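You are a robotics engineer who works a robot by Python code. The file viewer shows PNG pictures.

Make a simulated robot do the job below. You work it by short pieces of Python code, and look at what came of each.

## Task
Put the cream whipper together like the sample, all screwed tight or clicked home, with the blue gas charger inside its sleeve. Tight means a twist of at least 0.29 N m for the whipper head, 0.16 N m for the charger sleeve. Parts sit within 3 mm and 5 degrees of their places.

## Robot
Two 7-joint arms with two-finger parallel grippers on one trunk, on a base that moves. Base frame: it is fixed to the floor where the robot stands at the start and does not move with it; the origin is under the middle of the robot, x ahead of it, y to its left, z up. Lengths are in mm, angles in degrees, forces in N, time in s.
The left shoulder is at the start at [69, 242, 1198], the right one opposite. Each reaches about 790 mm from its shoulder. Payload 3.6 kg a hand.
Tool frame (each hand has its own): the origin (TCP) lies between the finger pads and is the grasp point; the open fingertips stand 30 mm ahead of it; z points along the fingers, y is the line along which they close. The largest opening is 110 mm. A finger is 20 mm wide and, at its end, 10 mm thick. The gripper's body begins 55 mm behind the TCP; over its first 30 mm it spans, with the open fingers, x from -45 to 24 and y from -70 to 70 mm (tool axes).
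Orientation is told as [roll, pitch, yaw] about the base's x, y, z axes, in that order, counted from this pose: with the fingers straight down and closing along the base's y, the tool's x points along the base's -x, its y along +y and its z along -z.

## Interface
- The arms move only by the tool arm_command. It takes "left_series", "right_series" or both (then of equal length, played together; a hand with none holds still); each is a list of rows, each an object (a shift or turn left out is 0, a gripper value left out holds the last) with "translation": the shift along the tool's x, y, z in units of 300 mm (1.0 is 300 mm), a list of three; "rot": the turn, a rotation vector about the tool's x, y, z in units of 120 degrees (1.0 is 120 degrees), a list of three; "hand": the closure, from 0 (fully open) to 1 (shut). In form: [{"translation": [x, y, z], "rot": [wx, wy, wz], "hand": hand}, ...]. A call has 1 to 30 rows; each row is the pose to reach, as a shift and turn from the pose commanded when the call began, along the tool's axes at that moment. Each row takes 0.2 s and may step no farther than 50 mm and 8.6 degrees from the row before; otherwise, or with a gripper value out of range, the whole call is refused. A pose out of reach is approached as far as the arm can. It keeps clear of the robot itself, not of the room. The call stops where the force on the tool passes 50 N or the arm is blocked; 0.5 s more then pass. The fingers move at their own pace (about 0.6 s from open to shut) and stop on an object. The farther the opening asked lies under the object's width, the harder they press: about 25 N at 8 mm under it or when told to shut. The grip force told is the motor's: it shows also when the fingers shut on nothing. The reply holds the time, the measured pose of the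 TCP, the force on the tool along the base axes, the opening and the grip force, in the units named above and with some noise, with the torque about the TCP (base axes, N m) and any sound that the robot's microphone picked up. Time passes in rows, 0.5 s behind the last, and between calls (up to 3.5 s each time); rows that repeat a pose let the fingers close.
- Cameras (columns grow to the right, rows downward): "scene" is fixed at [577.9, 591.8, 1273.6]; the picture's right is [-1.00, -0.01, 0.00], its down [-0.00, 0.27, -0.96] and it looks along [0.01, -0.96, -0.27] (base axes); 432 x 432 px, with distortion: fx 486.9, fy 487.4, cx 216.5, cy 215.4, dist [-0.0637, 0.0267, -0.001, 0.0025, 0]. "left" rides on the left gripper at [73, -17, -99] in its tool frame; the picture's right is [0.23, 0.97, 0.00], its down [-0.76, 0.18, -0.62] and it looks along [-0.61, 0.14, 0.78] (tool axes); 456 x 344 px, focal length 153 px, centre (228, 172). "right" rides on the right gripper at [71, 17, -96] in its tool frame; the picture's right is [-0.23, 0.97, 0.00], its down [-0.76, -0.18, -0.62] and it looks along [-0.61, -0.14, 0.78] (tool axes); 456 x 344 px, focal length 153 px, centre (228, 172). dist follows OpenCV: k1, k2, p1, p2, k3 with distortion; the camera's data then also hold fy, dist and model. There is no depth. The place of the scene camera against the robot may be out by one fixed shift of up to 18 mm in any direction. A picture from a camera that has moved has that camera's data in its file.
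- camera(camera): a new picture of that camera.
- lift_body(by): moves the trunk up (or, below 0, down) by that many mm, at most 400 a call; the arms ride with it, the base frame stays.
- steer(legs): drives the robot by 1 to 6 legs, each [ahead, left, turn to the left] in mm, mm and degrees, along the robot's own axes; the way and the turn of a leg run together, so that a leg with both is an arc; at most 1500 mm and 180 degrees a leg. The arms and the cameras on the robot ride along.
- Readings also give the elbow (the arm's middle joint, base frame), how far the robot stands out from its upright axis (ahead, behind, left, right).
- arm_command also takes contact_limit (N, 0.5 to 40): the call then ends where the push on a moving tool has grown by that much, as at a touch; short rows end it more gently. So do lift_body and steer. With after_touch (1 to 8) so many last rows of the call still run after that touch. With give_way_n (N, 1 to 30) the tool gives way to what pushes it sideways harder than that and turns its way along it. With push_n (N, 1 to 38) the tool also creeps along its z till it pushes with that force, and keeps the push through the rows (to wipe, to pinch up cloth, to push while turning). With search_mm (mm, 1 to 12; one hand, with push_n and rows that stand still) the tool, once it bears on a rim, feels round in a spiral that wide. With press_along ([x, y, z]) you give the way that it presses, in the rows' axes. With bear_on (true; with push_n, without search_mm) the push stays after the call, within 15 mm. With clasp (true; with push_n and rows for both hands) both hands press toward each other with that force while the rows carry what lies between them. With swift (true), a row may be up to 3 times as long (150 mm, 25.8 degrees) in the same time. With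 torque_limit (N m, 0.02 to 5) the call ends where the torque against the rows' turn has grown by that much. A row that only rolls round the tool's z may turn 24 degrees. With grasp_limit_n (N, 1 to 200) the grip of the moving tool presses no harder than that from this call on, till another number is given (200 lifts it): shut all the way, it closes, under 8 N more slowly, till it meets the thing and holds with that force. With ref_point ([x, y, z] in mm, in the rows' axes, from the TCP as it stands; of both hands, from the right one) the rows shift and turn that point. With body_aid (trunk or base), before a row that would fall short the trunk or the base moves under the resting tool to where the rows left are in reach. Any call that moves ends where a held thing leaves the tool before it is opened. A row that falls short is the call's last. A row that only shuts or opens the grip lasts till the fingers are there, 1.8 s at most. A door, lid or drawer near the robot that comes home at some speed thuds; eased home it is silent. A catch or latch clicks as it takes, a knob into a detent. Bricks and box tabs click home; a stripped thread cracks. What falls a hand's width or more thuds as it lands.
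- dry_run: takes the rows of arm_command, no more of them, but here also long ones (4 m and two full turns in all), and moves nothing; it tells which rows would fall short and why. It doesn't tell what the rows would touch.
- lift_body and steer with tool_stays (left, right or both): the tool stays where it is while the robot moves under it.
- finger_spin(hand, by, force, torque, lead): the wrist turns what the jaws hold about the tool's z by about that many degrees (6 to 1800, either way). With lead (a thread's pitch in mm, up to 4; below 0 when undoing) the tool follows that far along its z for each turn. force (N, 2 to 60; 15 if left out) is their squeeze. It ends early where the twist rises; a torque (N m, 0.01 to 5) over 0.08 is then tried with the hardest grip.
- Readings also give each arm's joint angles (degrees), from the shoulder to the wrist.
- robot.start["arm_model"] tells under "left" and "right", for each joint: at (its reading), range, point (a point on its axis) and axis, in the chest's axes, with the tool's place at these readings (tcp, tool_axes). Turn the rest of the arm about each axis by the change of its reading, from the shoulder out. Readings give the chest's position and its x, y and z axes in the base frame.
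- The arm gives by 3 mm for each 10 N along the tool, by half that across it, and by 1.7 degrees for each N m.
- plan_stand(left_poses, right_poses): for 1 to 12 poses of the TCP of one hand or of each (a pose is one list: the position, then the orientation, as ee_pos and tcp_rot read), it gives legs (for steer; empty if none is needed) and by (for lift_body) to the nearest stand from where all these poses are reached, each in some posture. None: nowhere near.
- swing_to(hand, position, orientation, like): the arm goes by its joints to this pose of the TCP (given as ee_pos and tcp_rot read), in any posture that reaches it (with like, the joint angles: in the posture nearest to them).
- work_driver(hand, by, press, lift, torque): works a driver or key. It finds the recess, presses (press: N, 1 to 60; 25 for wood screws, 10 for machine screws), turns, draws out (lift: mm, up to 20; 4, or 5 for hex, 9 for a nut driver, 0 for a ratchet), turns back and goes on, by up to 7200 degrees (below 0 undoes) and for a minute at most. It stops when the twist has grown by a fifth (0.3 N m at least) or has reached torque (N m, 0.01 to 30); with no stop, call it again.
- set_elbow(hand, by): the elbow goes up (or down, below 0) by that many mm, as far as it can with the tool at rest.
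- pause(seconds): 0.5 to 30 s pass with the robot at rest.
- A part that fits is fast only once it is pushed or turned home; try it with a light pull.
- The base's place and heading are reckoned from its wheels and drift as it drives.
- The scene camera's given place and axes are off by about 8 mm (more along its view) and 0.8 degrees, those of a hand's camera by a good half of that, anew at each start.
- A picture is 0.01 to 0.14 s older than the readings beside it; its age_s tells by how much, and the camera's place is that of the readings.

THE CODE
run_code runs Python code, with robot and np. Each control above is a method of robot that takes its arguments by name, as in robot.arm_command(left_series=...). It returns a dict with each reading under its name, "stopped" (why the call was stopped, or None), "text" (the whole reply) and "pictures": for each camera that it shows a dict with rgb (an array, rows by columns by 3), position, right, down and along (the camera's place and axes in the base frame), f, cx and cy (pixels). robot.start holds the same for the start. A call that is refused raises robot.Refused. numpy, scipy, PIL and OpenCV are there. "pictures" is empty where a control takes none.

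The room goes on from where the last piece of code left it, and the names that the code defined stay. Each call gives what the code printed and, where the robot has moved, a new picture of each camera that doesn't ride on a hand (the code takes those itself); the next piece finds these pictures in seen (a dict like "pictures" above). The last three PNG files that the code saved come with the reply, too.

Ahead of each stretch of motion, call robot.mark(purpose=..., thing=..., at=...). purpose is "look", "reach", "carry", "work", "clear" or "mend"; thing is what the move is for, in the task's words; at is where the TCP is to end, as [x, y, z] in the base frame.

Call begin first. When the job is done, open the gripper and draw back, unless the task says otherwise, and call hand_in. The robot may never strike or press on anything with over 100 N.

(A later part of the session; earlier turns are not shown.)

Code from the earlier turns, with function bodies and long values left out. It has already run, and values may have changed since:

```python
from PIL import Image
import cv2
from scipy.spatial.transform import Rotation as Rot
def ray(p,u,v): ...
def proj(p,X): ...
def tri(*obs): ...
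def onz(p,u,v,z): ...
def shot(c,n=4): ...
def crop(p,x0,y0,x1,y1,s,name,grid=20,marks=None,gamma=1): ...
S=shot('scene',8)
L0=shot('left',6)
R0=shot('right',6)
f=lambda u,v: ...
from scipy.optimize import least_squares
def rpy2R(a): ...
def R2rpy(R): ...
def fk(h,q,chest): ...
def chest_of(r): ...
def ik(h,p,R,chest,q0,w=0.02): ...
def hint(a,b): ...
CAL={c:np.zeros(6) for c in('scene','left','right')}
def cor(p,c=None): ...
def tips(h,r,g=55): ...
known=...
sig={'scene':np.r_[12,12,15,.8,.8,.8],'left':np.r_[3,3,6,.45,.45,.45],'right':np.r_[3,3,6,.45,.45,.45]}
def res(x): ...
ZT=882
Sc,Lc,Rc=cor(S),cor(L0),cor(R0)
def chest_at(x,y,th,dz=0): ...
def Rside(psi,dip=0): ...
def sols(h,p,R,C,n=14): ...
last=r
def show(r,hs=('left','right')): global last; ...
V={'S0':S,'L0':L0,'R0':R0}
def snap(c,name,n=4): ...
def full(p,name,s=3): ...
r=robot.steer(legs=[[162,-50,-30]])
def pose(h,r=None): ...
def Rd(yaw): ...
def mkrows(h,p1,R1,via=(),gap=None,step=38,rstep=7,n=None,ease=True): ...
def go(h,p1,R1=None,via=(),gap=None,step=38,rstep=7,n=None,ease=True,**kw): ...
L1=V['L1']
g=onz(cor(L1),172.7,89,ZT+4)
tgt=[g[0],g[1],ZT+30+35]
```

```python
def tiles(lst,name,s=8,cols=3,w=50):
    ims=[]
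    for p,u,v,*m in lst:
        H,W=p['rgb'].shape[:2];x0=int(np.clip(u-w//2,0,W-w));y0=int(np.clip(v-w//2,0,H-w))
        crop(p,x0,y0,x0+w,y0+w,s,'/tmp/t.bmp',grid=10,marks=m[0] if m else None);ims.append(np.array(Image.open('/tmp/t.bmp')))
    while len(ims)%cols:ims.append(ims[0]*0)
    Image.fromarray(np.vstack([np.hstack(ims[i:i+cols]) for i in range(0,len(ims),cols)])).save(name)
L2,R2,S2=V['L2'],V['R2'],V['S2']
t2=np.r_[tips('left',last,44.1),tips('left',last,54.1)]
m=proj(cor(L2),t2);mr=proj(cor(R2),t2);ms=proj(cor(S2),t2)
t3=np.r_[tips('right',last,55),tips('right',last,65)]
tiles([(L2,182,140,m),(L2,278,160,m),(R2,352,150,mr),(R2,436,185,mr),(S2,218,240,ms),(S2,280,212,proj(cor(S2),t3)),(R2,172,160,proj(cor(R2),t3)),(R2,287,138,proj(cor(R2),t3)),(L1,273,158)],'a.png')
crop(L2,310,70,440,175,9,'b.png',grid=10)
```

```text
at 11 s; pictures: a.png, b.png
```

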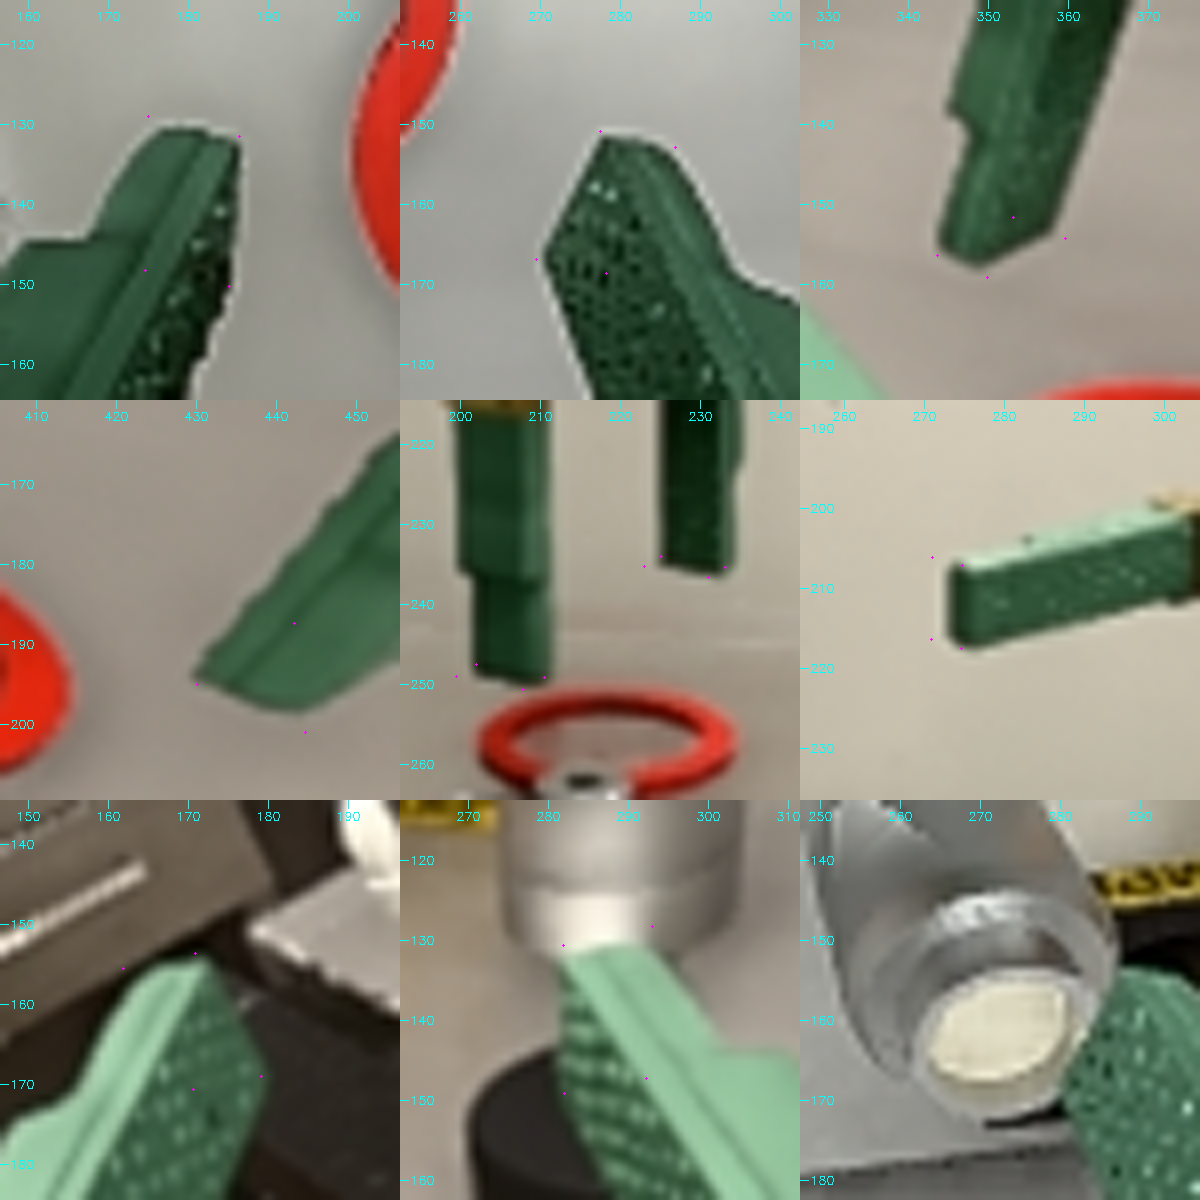

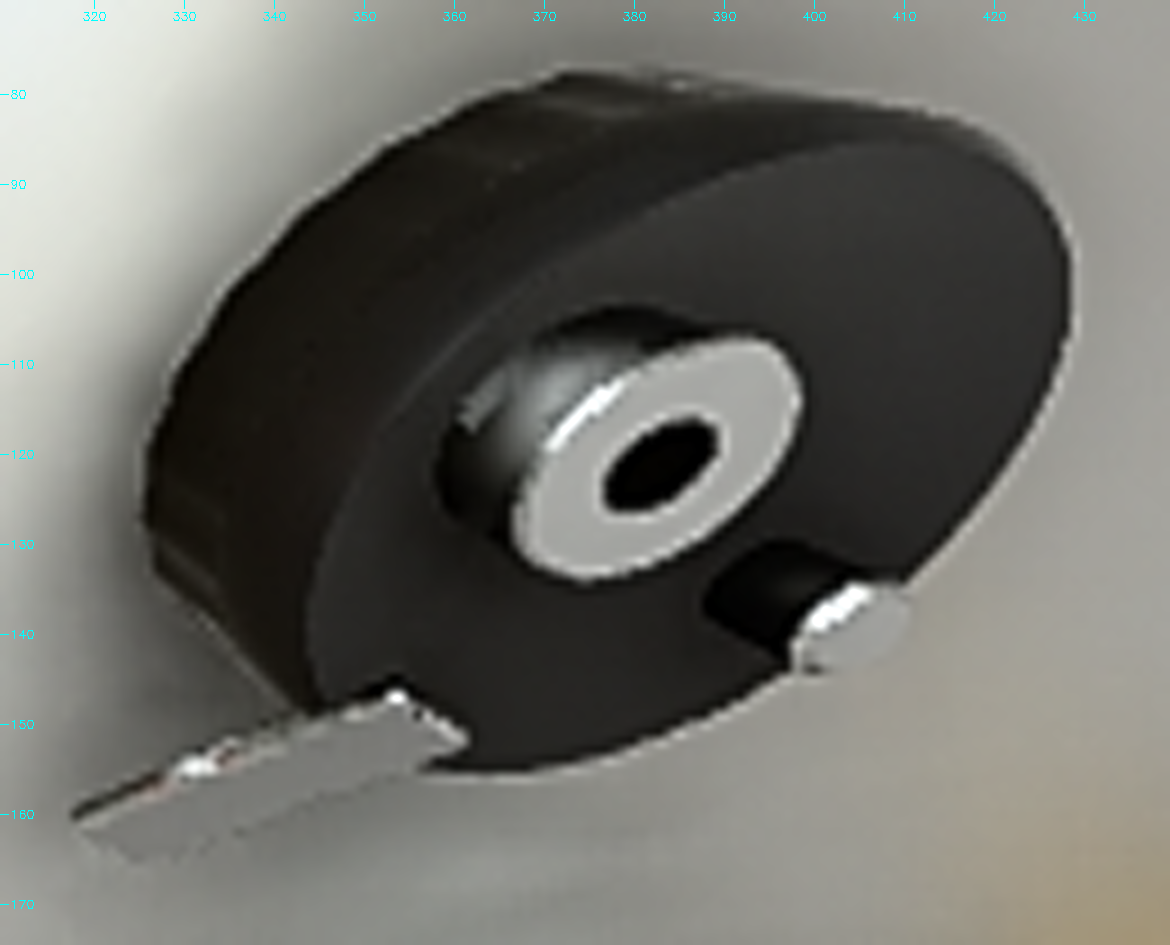

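```python
from scipy.ndimage import map_coordinates, gaussian_filter
def rays(p,uv):
    uv=np.atleast_2d(np.array(uv,float))
    if 'dist' in p:
        K=np.array([[p['f'],0,p['cx']],[0,p['fy'],p['cy']],[0,0,1]])
        xy=cv2.undistortPoints(uv[:,None].copy(),K,np.array(p['dist']))[:,0]
    else: xy=(uv-[p['cx'],p['cy']])/p['f']
    return p['position'],xy[:,:1]*p['right']+xy[:,1:]*p['down']+p['along']
PAR=dict(zt=882.,gx=584.,gy=-385.,gro=33.,gri=25.,gh=4.,hx=602.,hy=-242.,hr=32.5,hh=32.,vx=590.,vy=-257.,vz=925.,vr=10.,vri=4.,sx=614.,sy=-233.,sz=925.,
 bx=763.,by=-192.,bz=1065.,nr=24.5,nri=20.,nx=588.,ny=32.,nz=925.,ox=2.,oy=-5.,oth=0.)
for c in CAL:
    for i in range(6):PAR[c+str(i)]=CAL[c][i]
def view(name,Q=None):
    Q=Q or PAR;p=V[name];q=cor(p,np.array([Q[p['cam']+str(i)] for i in range(6)]))
    if name in('L0','R0'):
        Rz=Rot.from_euler('z',Q['oth'],degrees=True).as_matrix();c=np.array([600,-200,0])
        q['position']=Rz@(q['position']-c)+c+[Q['ox'],Q['oy'],0]
        for k in('right','down','along'):q[k]=Rz@q[k]
    return q
def sd(p,uv,c,prof,inner=False):
    o,d=rays(p,uv);prof=np.array(prof,float)
    if len(prof)>1:
        prof=np.vstack([np.linspace(a,b,14) for a,b in zip(prof[:-1],prof[1:])])
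    t=(prof[None,:,1]-o[2])/d[:,2:3]
    e=np.hypot(o[0]+t*d[:,:1]-c[0],o[1]+t*d[:,1:2]-c[1])-prof[None,:,0]
    return e.max(1) if inner else e.min(1)
SH={'gout':lambda Q:((Q['gx'],Q['gy']),[(Q['gro'],Q['zt']),(Q['gro'],Q['zt']+Q['gh'])]),
 'gin':lambda Q:((Q['gx'],Q['gy']),[(Q['gri'],Q['zt']),(Q['gri'],Q['zt']+Q['gh'])],True),
 'head':lambda Q:((Q['hx'],Q['hy']),[(Q['hr'],Q['zt']),(Q['hr'],Q['zt']+Q['hh']*.6),(Q['hr']-.5,Q['zt']+Q['hh']-3),(Q['hr']-3,Q['zt']+Q['hh'])]),
 'vtop':lambda Q:((Q['vx'],Q['vy']),[(Q['vr'],Q['vz'])]),
 'vhole':lambda Q:((Q['vx'],Q['vy']),[(Q['vri'],Q['vz'])]),
 'mouth':lambda Q:((Q['bx'],Q['by']),[(Q['nri'],Q['bz'])]),
}
def chan(p,k):
    a=p['rgb'].astype(float)
    return {'red':a[...,0]-(a[...,1]+a[...,2])/2,'lum':a.mean(2),'dark':-a.mean(2),'ng':-a[...,1],'yel':(a[...,0]+a[...,1])/2-a[...,2],'blue':a[...,2]-a[...,0],'nb':-a[...,2],'nr':-a[...,0]}[k]
def edges(vn,sh,ch,w=2.5,keep=None,thr=8,N=60,p=None):
    p=p or view(vn);a=SH[sh](PAR);c,prof=a[:2]
    ang=np.linspace(0,2*np.pi,N,endpoint=False)
    uv=np.vstack([proj(p,np.c_[c[0]+r*np.cos(ang),c[1]+r*np.sin(ang),np.full(N,z)]) for r,z in prof])
    hull=cv2.convexHull(uv.astype(np.float32))[:,0].astype(float);hull=np.vstack([hull,hull[:1]])
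    s=np.r_[0,np.cumsum(np.linalg.norm(np.diff(hull,axis=0),axis=1))];n=int(min(N,s[-1]/1.5));u=np.linspace(0,s[-1],n,endpoint=False)
    uv=np.c_[np.interp(u,s,hull[:,0]),np.interp(u,s,hull[:,1])]
    for it in range(4):
        e=sd(p,uv,*a);g=np.c_[sd(p,uv+[.02,0],*a)-e,sd(p,uv+[0,.02],*a)-e]/.02;gn=np.linalg.norm(g,axis=1);nn=g/gn[:,None];uv=uv-nn*np.clip(e/gn,-3,3)[:,None]
    I=chan(p,ch);ts=np.arange(-w-1,w+1.01,.1);tg=np.c_[-nn[:,1],nn[:,0]];pr=0
    for k in(-.7,0,.7):
        q=uv[:,None]+k*tg[:,None]+ts[None,:,None]*nn[:,None];pr=pr+map_coordinates(I,[q[...,1],q[...,0]],order=3,mode='nearest')/3
    gr=(pr[:,:-14]-pr[:,14:])/1.4;tm=ts[7:-7];j=gr.argmax(1)
    ok=(gr.max(1)>thr)&(j>0)&(j<len(tm)-1);out=uv+tm[j][:,None]*nn
    H,W=I.shape;ok&=(out[:,0]>1)&(out[:,0]<W-2)&(out[:,1]>1)&(out[:,1]<H-2)
    if keep:ok&=keep(out[:,0],out[:,1])
    return dict(v=vn,sh=sh,uv=out[ok],gn=gn[ok])
PT=[('S0','v',(215.3,262.2)),('L0','v',(75.8,96.3)),('R0','v',(243.8,168.7)),('L1','v',(218.7,77)),
('S0','s',(201.7,267.7)),('L0','s',(90,108.3)),('R0','s',(251.2,172.3)),('L1','s',(231.8,85.2)),('L2','s',(404.1,139.2)),
('S0','n',(216.7,345.8)),('L0','n',(192.4,121.3)),('R0','n',(328.5,153.2)),('L1','n',(357.7,25)),('S0','b',(109,198.3)),('R1','b',(290.5,46))]
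KN=[({id(S):'S0',id(L0):'L0',id(R0):'R0'}[id(p)],X,uv) for p,X,uv in known if p is not S]
KN=[('L2',t2[1],(186.7,131.5)),('L2',t2[3],(277.5,151)),('L2',t2[2],(269.8,167)),('R2',t2[2],(358.7,153.3)),('R2',t2[3],(349,158.5)),('R2',t2[0],(429.5,194.3)),
('R2',t3[0],(180,168.7)),('R2',t3[1],(172.3,153.5)),('R2',t3[3],(281.3,131.5)),('R2',t3[2],(281.7,149)),('S2',t2[0],(224.8,235.3)),('S2',t2[3],(211.5,249.7))]
PRI={c+str(i):(0,sig[c][i]) for c in CAL for i in range(6)};PRI.update(ox=(0,6),oy=(0,6),oth=(0,.7))
ED={}
def resid(Q,E,usept=True):
    vs={};o=[]
    def gv(n):
        if n not in vs:vs[n]=view(n,Q)
        return vs[n]
    for e in E:
        n=len(e['uv'])
        if n:
            d=sd(gv(e['v']),e['uv'],*SH[e['sh']](Q))/e['gn'];d=d/(1+(d/.5)**2)**.25
            o.append(d/.25*min(1,np.sqrt(10/n)))
    if usept:
        for vn,k,uv in PT:o.append((proj(gv(vn),[Q[k+'x'],Q[k+'y'],Q[k+'z']])[0]-uv)/.4)
        for vn,X,uv in KN:o.append((proj(gv(vn),X)[0]-uv)/.7)
    o.append([(Q[k]-m)/s for k,(m,s) in PRI.items()])
    return np.concatenate(o)
def fit(keys,E=None,usept=True,pr=True):
    E=list(ED.values()) if E is None else E
    s=least_squares(lambda x:resid({**PAR,**dict(zip(keys,x))},E,usept),[PAR[k] for k in keys])
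    PAR.update(zip(keys,s.x));sdv=np.sqrt(np.diag(np.linalg.pinv(s.jac.T@s.jac)))
    for c in CAL:CAL[c]=np.array([PAR[c+str(i)] for i in range(6)])
    if pr:print('cost',round(s.cost,1),' '.join(f'{k}={v:.2f}({e:.2f})' for k,v,e in zip(keys,s.x,sdv)))
for it in range(3):
    for vn in('L0','R0','L1','R1','L2','S1'):
        kp={'S1':lambda u,v:~((abs(u-215.5)<8)&(v>258)),'R1':lambda u,v:u>360}.get(vn)
        ED[vn,'gout']=edges(vn,'gout','ng',keep=kp);ED[vn,'gin']=edges(vn,'gin','lum',keep=kp,thr=5)
    for vn,kp in {'L0':lambda u,v:(u>90)|(v<90),'L1':lambda u,v:(v<88)|(u>224),'L2':lambda u,v:(v<132)|((u>365)&(u<394)),'R1':lambda u,v:u<280,'S1':lambda u,v:v>274}.items():
        ED[vn,'head']=edges(vn,'head','dark',keep=kp)
    for vn in('L1','L2'):ED[vn,'vtop']=edges(vn,'vtop','lum',keep=(lambda u,v:(u>380)|(v>122)) if vn=='L2' else None)
    ED['L2','vhole']=edges('L2','vhole','dark');ED['L1','mouth']=edges('L1','mouth','yel',thr=4)
    fit(list(PAR),pr=it==2)
mk=lambda vn:np.vstack([e['uv'] for e in ED.values() if e['v']==vn])
tiles([(V[n],u,v,mk(n)) for n,u,v in[('L2',230,133),('L2',378,118),('L1',200,85),('L1',273,158),('R1',380,190),('S1',212,270)]],'a.png',s=4,w=110)
for k,e in ED.items():
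    d=sd(view(e['v']),e['uv'],*SH[e['sh']](PAR))/e['gn'];print(k,len(d),d.mean().round(2),d.std().round(2),end='; ')
```

```text
code14:81: RuntimeWarning: invalid value encountered in sqrt
  PAR.update(zip(keys,s.x));sdv=np.sqrt(np.diag(np.linalg.pinv(s.jac.T@s.jac)))
cost 238.7 zt=883.22(0.50) gx=585.08(0.44) gy=-386.30(0.27) gro=34.27(0.11) gri=26.44(0.10) gh=3.08(0.25) hx=601.14(0.50) hy=-244.98(0.28) hr=34.38(0.11) hh=32.13(0.37) vx=589.23(0.47) vy=-256.74(0.31) vz=926.16(0.47) vr=11.04(0.08) vri=4.35(0.08) sx=613.65(0.58) sy=-232.45(0.44) sz=925.43(0.57) bx=762.10(0.73) by=-184.90(0.43) bz=1067.35(0.79) nr=0.03(nan) nri=20.32(0.21) nx=586.03(1.09) ny=31.60(0.60) nz=926.95(0.83) ox=0.17(1.00) oy=-3.36(0.48) oth=-0.14(0.11) scene0=-2.43(2.59) scene1=8.34(1.90) scene2=13.03(2.25) scene3=-0.87(0.10) scene4=-0.10(0.15) scene5=0.29(0.27) left0=-4.63(0.40) left1=2.70(0.37) left2=-3.95(0.56) left3=0.73(0.08) left4=0.08(0.09) left5=-0.24(0.12) right0=1.13(0.52) right1=-0.76(0.53) right2=-16.64(0.51) right3=-0.07(0.11) right4=0.24(0.09) right5=-0.48(0.09)
('L0', 'gout') 60 0.08 0.15; ('L0', 'gin') 52 0.4 0.91; ('R0', 'gout') 33 -0.06 0.1; ('R0', 'gin') 25 0.09 0.07; ('L1', 'gout') 58 -0.09 0.19; ('L1', 'gin') 45 0.05 0.16; ('R1', 'gout') 47 0.13 0.13; ('R1', 'gin') 49 0.05 0.22; ('L2', 'gout') 60 -0.05 0.11; ('L2', 'gin') 60 -0.16 0.2; ('S1', 'gout') 39 -0.12 0.32; ('S1', 'gin') 28 0.47 0.68; ('L0', 'head') 41 -0.02 0.17; ('L1', 'head') 51 -0.1 0.2; ('L2', 'head') 45 0.13 0.49; ('R1', 'head') 21 -0.07 0.19; ('S1', 'head') 36 -0.1 0.23; ('L1', 'vtop') 21 0.03 0.13; ('L2', 'vtop') 48 0.03 0.31; ('L2', 'vhole') 23 -0.0 0.2; ('L1', 'mouth') 36 0.0 0.16;
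at 11 s; pictures: a.png
```

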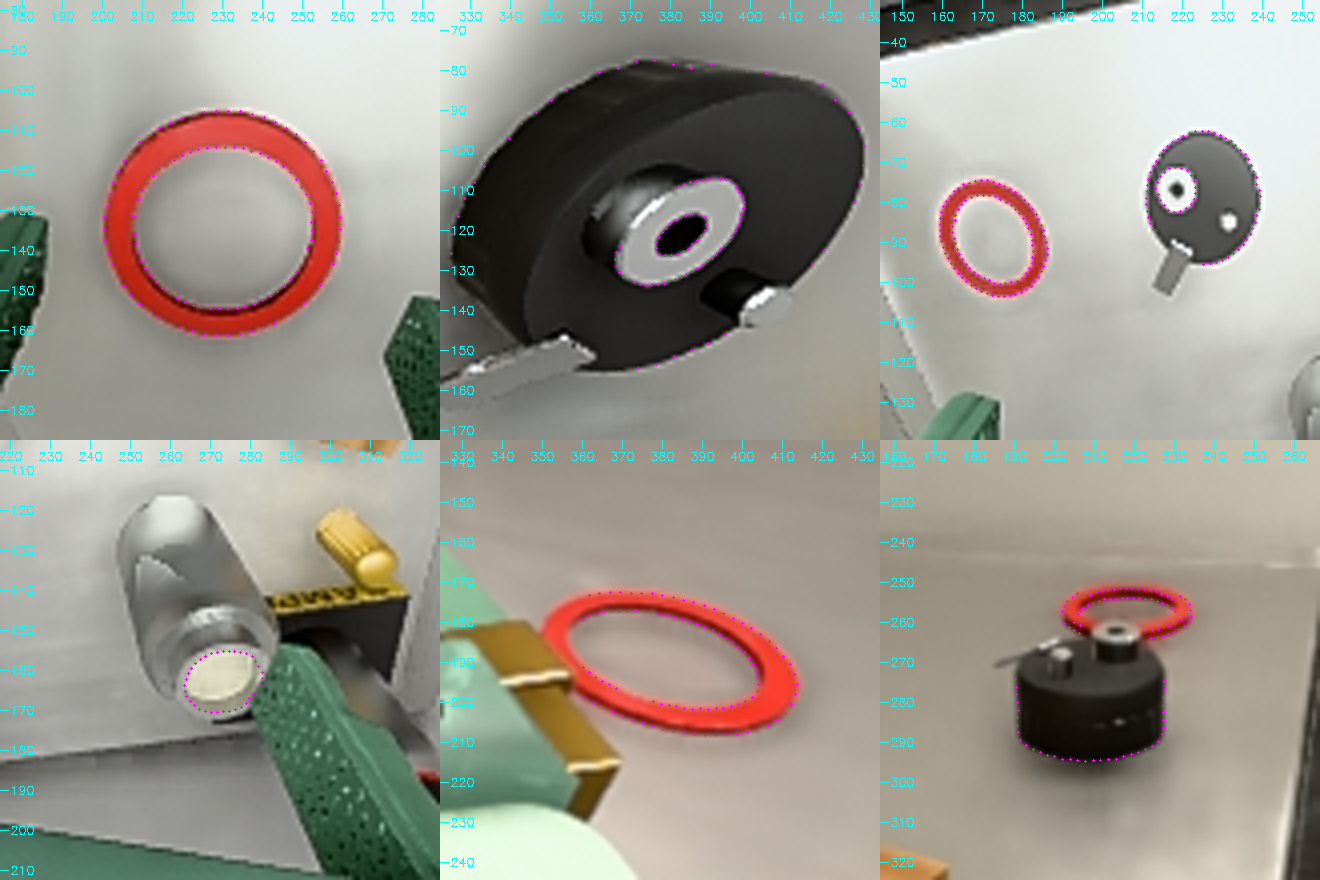

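```python
for c in CAL:
    PAR[c+'f']=0.;PRI[c+'f']=(0,2.);PAR[c+'k']=0.;PRI[c+'k']=(0,1.)
    PAR[c+'u']=-.5;PRI[c+'u']=(-.5,1.5);PAR[c+'v']=-.5;PRI[c+'v']=(-.5,1.5)
PAR['nr']=24.5;PRI['nr']=(24.5,3)
def view(name,Q=None):
    Q=Q or PAR;p=V[name];c=p['cam'];q=cor(p,np.array([Q[c+str(i)] for i in range(6)]))
    q['f']=p['f']*(1+Q[c+'f']/100);q['cx']=p['cx']+Q[c+'u'];q['cy']=p['cy']+Q[c+'v']
    if 'fy' in p:q['fy']=p['fy']*(1+Q[c+'f']/100)
    else:q['k']=Q[c+'k']/100
    if name in('L0','R0'):
        Rz=Rot.from_euler('z',Q['oth'],degrees=True).as_matrix();c=np.array([600,-200,0])
        q['position']=Rz@(q['position']-c)+c+[Q['ox'],Q['oy'],0]
        for k in('right','down','along'):q[k]=Rz@q[k]
    return q
def rays(p,uv):
    uv=np.atleast_2d(np.array(uv,float))
    if 'dist' in p:
        K=np.array([[p['f'],0,p['cx']],[0,p['fy'],p['cy']],[0,0,1]])
        xy=cv2.undistortPoints(uv[:,None].copy(),K,np.array(p['dist']))[:,0]
    else:
        xy=(uv-[p['cx'],p['cy']])/p['f'];xy=xy*(1+p.get('k',0)*(xy**2).sum(1,keepdims=True))
    return p['position'],xy[:,:1]*p['right']+xy[:,1:]*p['down']+p['along']
def ray(p,u,v):
    o,d=rays(p,[u,v]);return o,d[0]/np.linalg.norm(d[0])
def proj(p,X):
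    X=np.atleast_2d(np.array(X,float))-p['position']
    c=np.stack([X@p['right'],X@p['down'],X@p['along']],1)
    if 'dist' in p:
        K=np.array([[p['f'],0,p['cx']],[0,p['fy'],p['cy']],[0,0,1]])
        return cv2.projectPoints(c,np.zeros(3),np.zeros(3),K,np.array(p['dist']))[0][:,0]
    xy=c[:,:2]/c[:,2:];x=xy
    for i in range(5):x=xy/(1+p.get('k',0)*(x**2).sum(1,keepdims=True))
    return x*p['f']+[p['cx'],p['cy']]
fit(list(PAR))
for vn,k,uv in PT:print(vn,k,(proj(view(vn),[PAR[k+a] for a in 'xyz'])[0]-uv).round(1),end='; ')
for vn,X,uv in KN:print(vn,(proj(view(vn),X)[0]-uv).round(1),end='; ')
```

```text
cost 213.3 zt=883.59(0.64) gx=584.64(0.55) gy=-386.23(0.29) gro=34.40(0.15) gri=26.50(0.13) gh=2.98(0.26) hx=600.50(0.62) hy=-244.62(0.45) hr=34.57(0.17) hh=31.66(0.42) vx=588.56(0.57) vy=-256.57(0.41) vz=926.31(0.66) vr=11.06(0.09) vri=4.35(0.08) sx=613.01(0.70) sy=-232.33(0.58) sz=925.62(0.69) bx=762.44(1.07) by=-184.38(0.68) bz=1067.74(0.99) nr=24.50(3.00) nri=20.42(0.24) nx=584.87(1.19) ny=32.43(1.38) nz=927.15(1.04) ox=-1.13(1.12) oy=-2.34(1.18) oth=-0.10(0.15) scene0=-0.94(2.81) scene1=6.91(2.18) scene2=4.91(10.21) scene3=-0.81(0.21) scene4=-0.23(0.23) scene5=0.13(0.31) left0=-4.99(0.55) left1=1.92(0.66) left2=-3.99(1.25) left3=1.06(0.25) left4=0.15(0.14) left5=-0.30(0.14) right0=2.02(0.59) right1=-1.38(0.53) right2=-14.02(1.42) right3=0.00(0.25) right4=-0.20(0.29) right5=-0.44(0.10) scenef=0.61(1.23) scenek=-0.00(1.00) sceneu=-0.42(1.46) scenev=-0.93(1.46) leftf=-0.40(0.62) leftk=-0.19(0.15) leftu=-0.12(0.40) leftv=-1.47(0.73) rightf=0.40(0.55) rightk=1.99(0.42) rightu=-0.69(0.84) rightv=-0.52(0.69)
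S0 v [0.4 0.5]; L0 v [0.2 0. ]; R0 v [0.4 0.1]; L1 v [-0.1  0. ]; S0 s [0.3 0.3]; L0 s [-0.1  0.2]; R0 s [0.4 0.3]; L1 s [-0.2 -0.3]; L2 s [-0.   0.2]; S0 n [-0.3 -0.1]; L0 n [0.2 0.3]; R0 n [-0.  -0.1]; L1 n [-0.3 -0.6]; S0 b [-0.1  0.1]; R1 b [-0.4 -0.1]; L2 [ 3.  -1.1]; L2 [ 0.6 -1. ]; L2 [ 0.4 -1.3]; R2 [-0.2  1.5]; R2 [-0.1  1.1]; R2 [ 5.6 -6.5]; R2 [ 0.3 -0.1]; R2 [0.1 0.2]; R2 [-0.3  0.2]; R2 [-0.5  0.8]; S2 [-0.3  2.1]; S2 [0.1 1.5];
at 11 s; pictures: none, as the robot has not moved
```

```python
KN[5]=('R2',t2[1],(429.5,194.3))
for c in CAL:
    PRI[c+'f']=(0,1.);PRI[c+'k']=(0,.2);PRI[c+'u']=(-.5,.5);PRI[c+'v']=(-.5,.5)
fit(list(PAR))
def rep():
    for vn,k,uv in PT:print(vn,k,(proj(view(vn),[PAR[k+a] for a in 'xyz'])[0]-uv).round(1),end='; ')
    for vn,X,uv in KN:print(vn,(proj(view(vn),X)[0]-uv).round(1),end='; ')
    for k,e in ED.items():
        d=sd(view(e['v']),e['uv'],*SH[e['sh']](PAR))/e['gn'];print(k,len(d),d.mean().round(2),d.std().round(2),end='; ')
rep()
```

```text
cost 108.2 zt=880.79(0.60) gx=585.92(0.52) gy=-384.68(0.27) gro=34.33(0.13) gri=26.40(0.12) gh=2.85(0.25) hx=602.82(0.58) hy=-243.61(0.38) hr=34.34(0.14) hh=32.25(0.39) vx=590.71(0.54) vy=-255.24(0.37) vz=923.73(0.60) vr=11.04(0.09) vri=4.34(0.08) sx=615.26(0.66) sy=-231.27(0.52) sz=923.14(0.64) bx=763.63(0.93) by=-184.44(0.62) bz=1066.07(0.90) nr=24.50(3.00) nri=20.34(0.23) nx=589.45(1.16) ny=32.98(1.07) nz=924.68(0.97) ox=2.80(1.08) oy=-3.22(0.91) oth=-0.17(0.13) scene0=-8.09(2.68) scene1=9.69(2.05) scene2=9.28(7.31) scene3=-0.87(0.13) scene4=0.14(0.17) scene5=0.61(0.30) left0=-2.53(0.48) left1=0.64(0.52) left2=-1.99(1.04) left3=0.70(0.18) left4=-0.13(0.12) left5=0.05(0.13) right0=0.96(0.54) right1=0.39(0.52) right2=-13.25(1.08) right3=0.28(0.17) right4=0.22(0.16) right5=-0.12(0.09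) scenef=0.22(0.84) scenek=0.00(0.20) sceneu=-0.51(0.50) scenev=-0.54(0.50) leftf=-0.15(0.49) leftk=-0.18(0.11) leftu=-0.03(0.31) leftv=-0.70(0.42) rightf=-0.00(0.44) rightk=0.08(0.18) rightu=-0.28(0.41) rightv=0.04(0.41)
S0 v [0.3 0.4]; L0 v [0.2 0. ]; R0 v [ 0.3 -0. ]; L1 v [-0.1  0. ]; S0 s [0.3 0.3]; L0 s [-0.1  0.3]; R0 s [0.3 0.2]; L1 s [-0.2 -0.3]; L2 s [-0.   0.2]; S0 n [-0.4 -0.1]; L0 n [0.2 0.4]; R0 n [-0.4 -0.3]; L1 n [-0.1 -0.6]; S0 b [0. 0.]; R1 b [-0.7  0. ]; L2 [ 0.2 -0.4]; L2 [-0.3 -0.6]; L2 [-0.4 -0.6]; R2 [0.5 0.8]; R2 [0.4 0.6]; R2 [-0.8  0. ]; R2 [ 0.3 -0.1]; R2 [0.1 0. ]; R2 [-0.1 -0.8]; R2 [-0.2  0. ]; S2 [-0.   0.6]; S2 [0.8 0. ]; ('L0', 'gout') 60 0.06 0.15; ('L0', 'gin') 52 0.36 0.91; ('R0', 'gout') 33 -0.11 0.1; ('R0', 'gin') 25 0.04 0.08; ('L1', 'gout') 58 -0.07 0.16; ('L1', 'gin') 45 0.08 0.18; ('R1', 'gout') 47 0.07 0.21; ('R1', 'gin') 49 -0.03 0.14; ('L2', 'gout') 60 0.03 0.14; ('L2', 'gin') 60 -0.07 0.2; ('S1', 'gout') 39 -0.08 0.31; ('S1', 'gin') 28 0.45 0.64; ('L0', 'head') 41 -0.01 0.13; ('L1', 'head') 51 -0.04 0.19; ('L2', 'head') 45 0.1 0.48; ('R1', 'head') 21 -0.05 0.18; ('S1', 'head') 36 -0.1 0.2; ('L1', 'vtop') 21 0.04 0.12; ('L2', 'vtop') 48 0.01 0.31; ('L2', 'vhole') 23 -0.0 0.19; ('L1', 'mouth') 36 0.01 0.17;
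at 11 s; pictures: none, as the robot has not moved
```

```python
def path(h,ps,R1=None,gaps=None,**kw):
    p0,Ra=pose(h);R1=Ra if R1 is None else R1;rv=Rot.from_matrix(Ra.T@R1).as_rotvec(degrees=True)
    rows=[{'translation':(Ra.T@(np.array(p,float)-p0)/300).tolist(),'rot':(rv/120).tolist()} for p in ps]
    if gaps is not None:
        for row,g in zip(rows,gaps):
            if g is not None:row['hand']=float(1-g/110)
    r=robot.arm_command(**{h+'_series':rows},**kw);show(r,(h,));return r
def grip(h,gap,**kw):
    r=robot.arm_command(**{h+'_series':[{'hand':float(1-gap/110)}]},**kw);show(r,(h,));return r
gx,gy=PAR['gx'],PAR['gy']
robot.mark(purpose='reach',thing='red gasket ring',at=[gx,gy,911])
path('left',[[gx,gy,z] for z in[937,927,919,916,914.5,913.5,912.7,911.9,911.1,910.3,909.5,908.7,908]],Rd(-30),contact_limit=3)
p=snap('left','L3');q=snap('right','R3');tiles([(p,230,150),(q,390,185)],'a.png',s=5,w=130,cols=2)
```

```text
t 14.6 stopped stopped in row 12 (left hand): the force on the tool changed by as much as was asked; the commanded pose now lies on the row's line, as far along as the tool got base [142.1, -88.8, -30.2] chest [186.6, -117.1, 1201.1]
  left [587.1, -384.3, 911.5] [-0.2, 0.2, -29.9] F [-0.7, 0.4, 1.7] T [0.06, -0.04, 0.02] gap 88.3 0.8 q [93.7, -1.0, -103.9, 62.0, 119.9, -90.5, 90.4] el [574.2, -105.1, 1166.8]
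  * left joints allow a turn about the tool's z of [270.0, -100.0]
  * stopped in row 12 (left hand) the force on the tool changed by as much as was asked; the commanded pose now lies on the row's line, as far along as the tool got
at 15 s; pictures: scene, a.png
```

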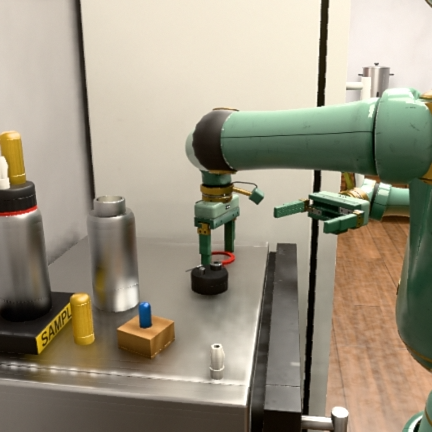

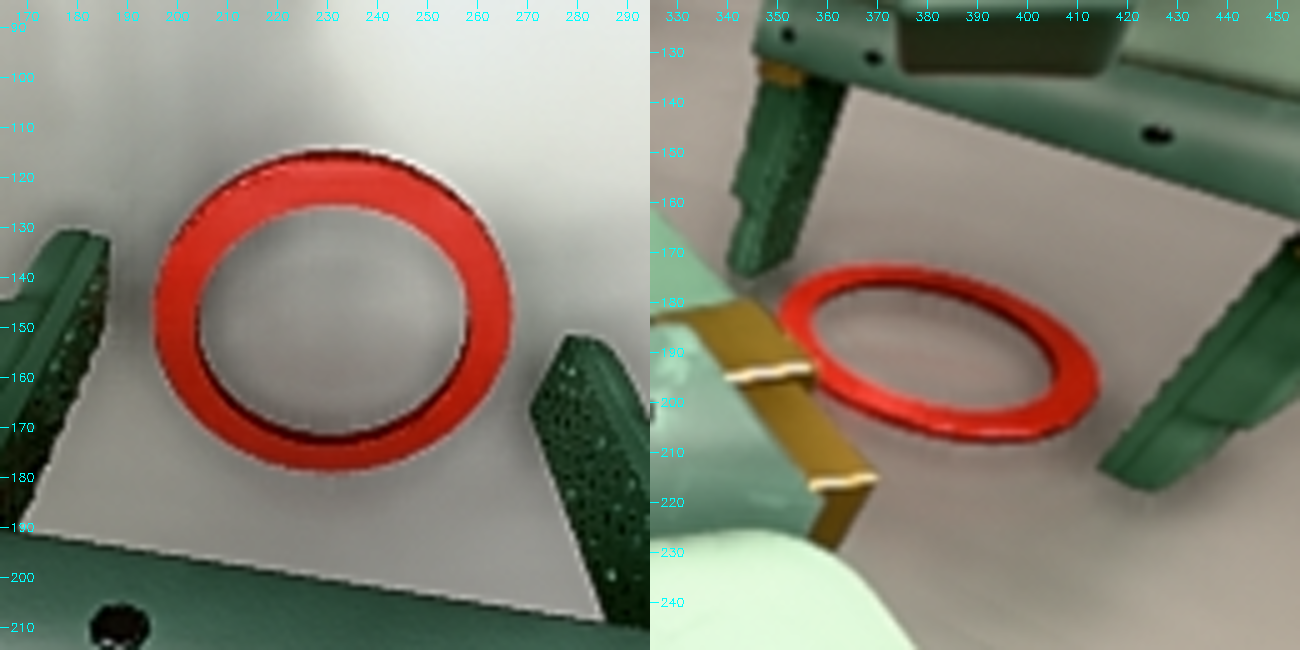

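```python
PRI['zt']=(881.4,.2)
ED.pop(('L0','gin'));ED.pop(('S1','gin'))
ED['L3','gout']=edges('L3','gout','ng');ED['L3','gin']=edges('L3','gin','lum')
fit(list(PAR))
robot.mark(purpose='reach',thing='red gasket ring',at=[586,-385,912])
p0=pose('left')[0]+[-.5,0,.4]
path('left',[p0]*5,gaps=[55]*5,grasp_limit_n=12)
p=snap('left','L4');q=snap('right','R4');tiles([(p,230,150),(q,390,185)],'a.png',s=5,w=130,cols=2)
```

```text
cost 102.1 zt=881.37(0.19) gx=585.29(0.34) gy=-384.74(0.26) gro=34.07(0.12) gri=26.20(0.10) gh=3.11(0.27) hx=602.40(0.46) hy=-243.90(0.34) hr=34.15(0.14) hh=32.22(0.36) vx=590.26(0.43) vy=-255.46(0.35) vz=924.53(0.35) vr=10.96(0.08) vri=4.30(0.08) sx=614.80(0.56) sy=-231.65(0.49) sz=923.70(0.45) bx=762.82(0.83) by=-184.97(0.59) bz=1066.05(0.90) nr=24.50(3.00) nri=20.25(0.22) nx=589.95(1.11) ny=31.80(0.95) nz=924.81(0.85) ox=3.30(1.04) oy=-3.72(0.87) oth=-0.32(0.14) scene0=-10.64(2.75) scene1=10.51(2.24) scene2=12.25(7.25) scene3=-0.81(0.14) scene4=0.33(0.17) scene5=0.63(0.31) left0=-1.38(0.43) left1=0.88(0.46) left2=-3.18(0.77) left3=0.74(0.17) left4=-0.31(0.12) left5=0.05(0.13) right0=1.16(0.54) right1=0.38(0.53) right2=-13.47(1.08) right3=0.29(0.18) right4=0.20(0.16) right5=-0.13(0.09) scenef=0.19(0.84) scenek=-0.00(0.20) sceneu=-0.51(0.50) scenev=-0.54(0.50) leftf=0.38(0.45) leftk=-0.30(0.11) leftu=0.22(0.28) leftv=-0.44(0.41) rightf=0.06(0.44) rightk=0.05(0.18) rightu=-0.32(0.41) rightv=0.08(0.41)
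t 17.4 stopped None base [142.1, -88.8, -30.2] chest [186.7, -117.2, 1201.0]
  left [584.4, -385.1, 911.1] [-0.1, 0.3, -29.9] F [-1.5, -0.1, -0.1] T [0.03, -0.03, -0.03] gap 67.3 12.0 q [93.9, -1.1, -103.9, 62.2, 120.1, -90.8, 90.8] el [575.3, -107.5, 1172.4]
  * left_mean force [-0.11, 0.02, 0.11]
  * right_mean force [0.0, -0.17, -0.04]
  * left joints allow a turn about the tool's z of [270.0, -100.0]
at 17 s; pictures: scene, a.png
```

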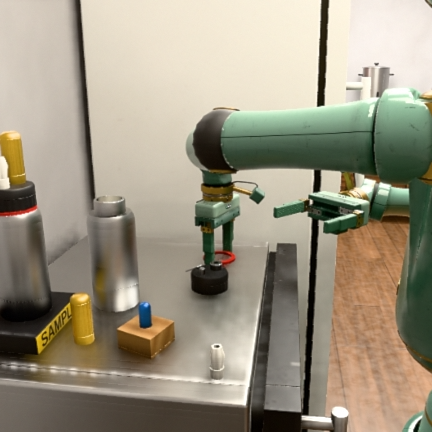

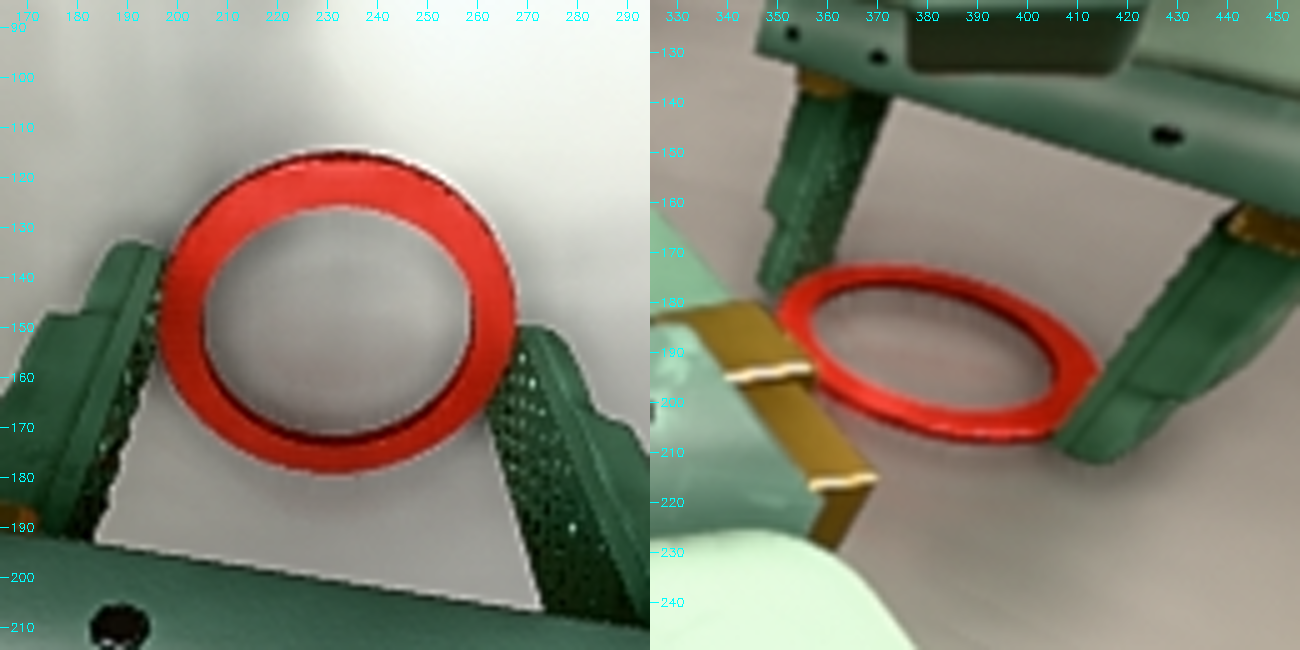

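```python
tgt=[PAR['bx'],PAR['by'],1103]
via=[[585,-385,1100],[680,-280,1150]]
print(robot.dry_run(left_series=mkrows('left',tgt,Rd(-30),via))['text'])
robot.mark(purpose='carry',thing='red gasket ring',at=[PAR['bx'],PAR['by'],1075])
go('left',tgt,Rd(-30),via=via)
p=snap('left','L5');q=snap('right','R5');s_=snap('scene','S5');tiles([(p,230,145),(q,290,50),(s_,110,190)],'a.png',s=7,w=90,cols=2)
```

```text
every row is in reach
t 20.7 stopped None base [142.1, -88.8, -30.2] chest [186.8, -117.1, 1201.0]
  left [762.6, -184.9, 1104.0] [0.0, -0.2, -30.0] F [0.4, 0.8, -0.6] T [-0.04, 0.01, 0.0] gap 67.3 12.0 q [112.2, 33.2, -96.7, 71.8, 139.7, -116.4, 77.7] el [633.4, 71.5, 1262.4]
  * left joints allow a turn about the tool's z of [280.0, -120.0]
at 21 s; pictures: scene, a.png
```

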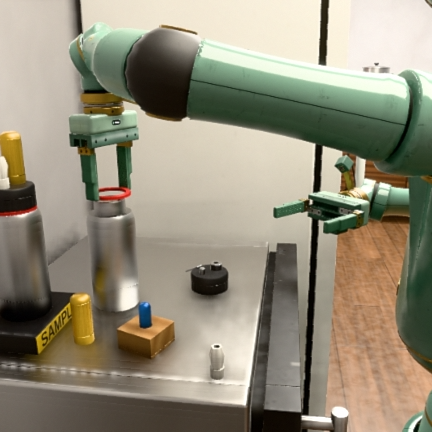

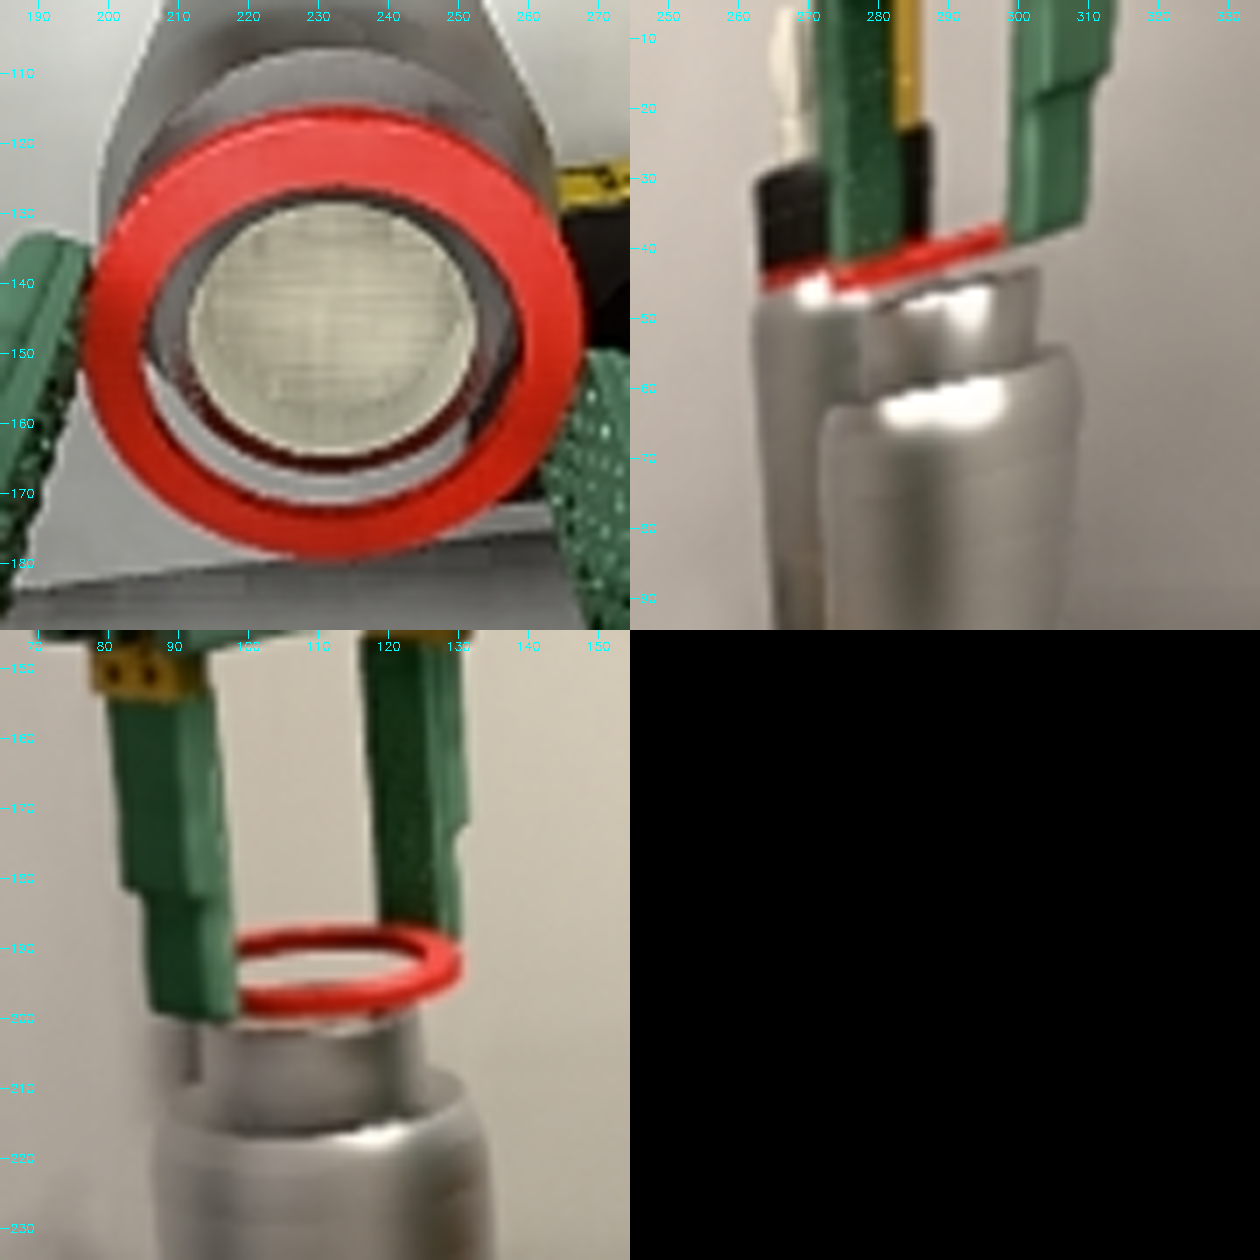

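```python
p0=pose('left')[0];PAR.update(kx=p0[0],ky=p0[1],kz=p0[2]-29.7);PRI['kz']=(p0[2]-29.7,.5)
SH['kout']=lambda Q:((Q['kx'],Q['ky']),[(Q['gro'],Q['kz']),(Q['gro'],Q['kz']+Q['gh'])])
SH['kin']=lambda Q:((Q['kx'],Q['ky']),[(Q['gri'],Q['kz']),(Q['gri'],Q['kz']+Q['gh'])],True)
SH['neck']=lambda Q:((Q['bx'],Q['by']),[(Q['nr'],Q['bz']-18),(Q['nr'],Q['bz']-.5)])
for it in range(2):
    ED['L5','kout']=edges('L5','kout','red');ED['L5','kin']=edges('L5','kin','lum',keep=lambda u,v:(v>155)&(u<248))
    ED['S5','kout']=edges('S5','kout','red',keep=lambda u,v:u>100)
    ED['L5','mouth']=edges('L5','mouth','lum',keep=lambda u,v:v>131);ED['L5','neck']=edges('L5','neck','dark',keep=lambda u,v:(v>155)&(u<248),w=1.5)
    ED['S1','neck']=edges('S1','neck','dark',keep=lambda u,v:(v<207)&(u>120),w=1.5)
    ED['R1','neck']=edges('R1','neck','dark',keep=lambda u,v:(v<52)&(u>291),w=1.5)
    fit(list(PAR),pr=it==1)
print('offset mouth - ring',PAR['bx']-PAR['kx'],PAR['by']-PAR['ky'],PAR['bz']-PAR['kz'])
sv=dict(PAR);fit(['bx','by'],[ED['L5','mouth']],False);fit(['kx','ky'],[ED['L5','kout'],ED['L5','kin']],False);dl=np.array([PAR['bx']-PAR['kx'],PAR['by']-PAR['ky']]);print(dl);PAR.update(sv)
print('shoulder',[ (z,proj(view('S1'),[PAR['bx'],PAR['by']+24,z])[0].round(1)) for z in(1044,1046,1048)])
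```

```text
cost 158.4 zt=881.17(0.18) gx=585.33(0.33) gy=-384.74(0.25) gro=34.12(0.10) gri=26.48(0.09) gh=3.64(0.24) hx=602.69(0.39) hy=-243.38(0.30) hr=34.29(0.12) hh=32.38(0.34) vx=590.47(0.38) vy=-255.01(0.31) vz=924.15(0.33) vr=11.03(0.08) vri=4.33(0.08) sx=615.03(0.50) sy=-231.09(0.45) sz=923.80(0.44) bx=765.27(0.36) by=-183.80(0.26) bz=1066.48(0.38) nr=24.91(0.15) nri=20.97(0.10) nx=590.09(0.84) ny=33.66(0.75) nz=925.53(0.85) ox=3.28(0.64) oy=-1.72(0.65) oth=-0.28(0.14) scene0=-12.33(2.03) scene1=5.30(2.02) scene2=0.89(6.92) scene3=-1.07(0.14) scene4=0.39(0.14) scene5=0.36(0.15) left0=-1.93(0.32) left1=-0.32(0.31) left2=-1.19(0.64) left3=0.39(0.15) left4=-0.16(0.09) left5=0.15(0.06) right0=1.56(0.51) right1=-0.03(0.48) right2=-13.66(1.04) right3=0.10(0.13) right4=0.14(0.15) right5=-0.12(0.08) scenef=0.65(0.83) scenek=-0.00(0.20) sceneu=-0.49(0.50) scenev=-0.52(0.50) leftf=-1.15(0.29) leftk=-0.13(0.09) leftu=0.22(0.27) leftv=-0.64(0.39) rightf=-0.14(0.39) rightk=0.04(0.17) rightu=0.01(0.40) rightv=0.37(0.36) kx=763.01(0.36) ky=-183.31(0.27) kz=1074.97(0.29)
offset mouth - ring 2.2601324747677154 -0.49323147521795363 -8.489029393828332
cost 12.1 bx=765.40(0.14) by=-183.79(0.12)
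cost 16.4 kx=763.01(0.10) ky=-183.31(0.10)
[ 2.38709613 -0.48283538]
shoulder [(1044, array([106.8, 216.1])), (1046, array([106.7, 214.9])), (1048, array([106.6, 213.7]))]
at 21 s; pictures: none, as the robot has not moved
```

```python
p0=pose('left')[0];x,y=p0[:2]+[2.3,-.5]
path('left',[[x,y,z] for z in[1101.5,1099.5,1098,1096.5,1095,1093.5,1092,1089,1085,1081,1079,1077.7,1076.8,1076,1075.2,1074.4,1073.6,1072.8]],contact_limit=2.5)
p=snap('left','L6');q=snap('right','R6');s_=snap('scene','S6');tiles([(p,230,150),(q,290,50),(s_,110,200)],'a.png',s=5,w=90,cols=3)
```

```text
t 22.5 stopped stopped in row 6 (left hand): the force on the tool changed by as much as was asked; the commanded pose now lies on the row's line, as far along as the tool got base [142.1, -88.8, -30.2] chest [186.7, -117.0, 1201.0]
  left [765.2, -186.6, 1096.6] [0.1, -0.2, -30.0] F [1.1, 0.6, 1.2] T [0.0, 0.04, 0.01] gap 67.3 12.1 q [111.2, 33.1, -96.5, 71.3, 138.6, -115.6, 76.9] el [632.1, 72.5, 1259.7]
  * left joints allow a turn about the tool's z of [280.0, -120.0]
  * stopped in row 6 (left hand) the force on the tool changed by as much as was asked; the commanded pose now lies on the row's line, as far along as the tool got
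at 22 s; pictures: scene, a.png
```

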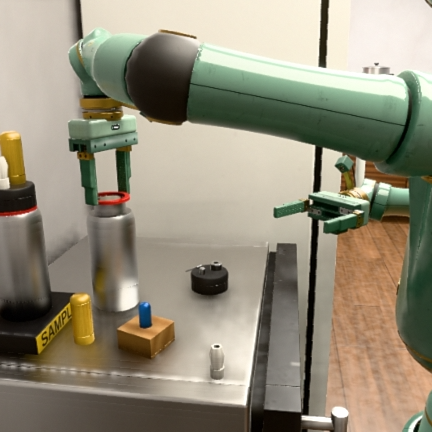

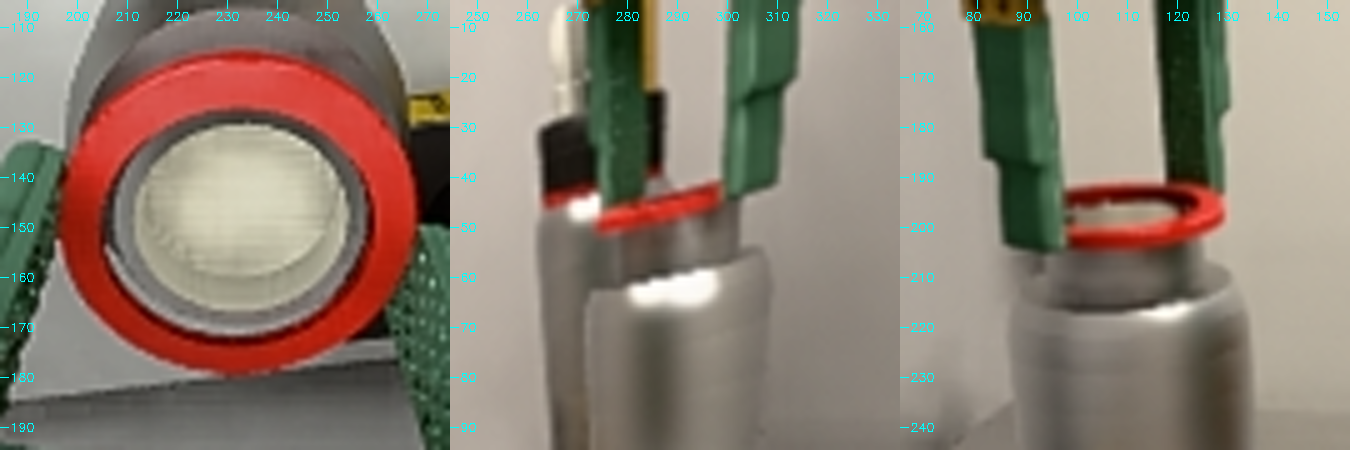

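```python
def ringoff(vn):
    sv=dict(PAR);p0=pose('left')[0];PAR.update(kx=p0[0]+.4,ky=p0[1]+1.5,kz=p0[2]-29.3);PRI['kz']=(PAR['kz'],.5)
    for it in range(2):
        fit(['bx','by'],[edges(vn,'mouth','yel',thr=4,w=2)],False,pr=it);fit(['kx','ky'],[edges(vn,'kout','red')],False,pr=it)
    dl=np.array([PAR['bx']-PAR['kx'],PAR['by']-PAR['ky']]);PAR.update(sv);PRI['kz']=(PAR['kz'],.5);return dl
dl=ringoff('L6');print(dl)
tiles([(V['L6'],232,147)],'a.png',s=12,w=84,cols=1)
for n in('L3','L4','L5','L6'):
    pos,R=pose('left',V[n]['r']);print(n,R.T@(V[n]['position']-pos))
```

```text
cost 12.3 bx=764.48(0.12) by=-183.58(0.12)
cost 12.7 kx=764.15(0.12) ky=-184.28(0.12)
[0.33439039 0.70434846]
L3 [ 73.16106022 -19.14315701 -97.57898753]
L4 [ 72.10594296 -17.91897507 -99.79270175]
L5 [ 72.67584421 -16.52423604 -98.9542889 ]
L6 [ 74.18827056 -16.53187841 -98.98857261]
at 22 s; pictures: a.png
```

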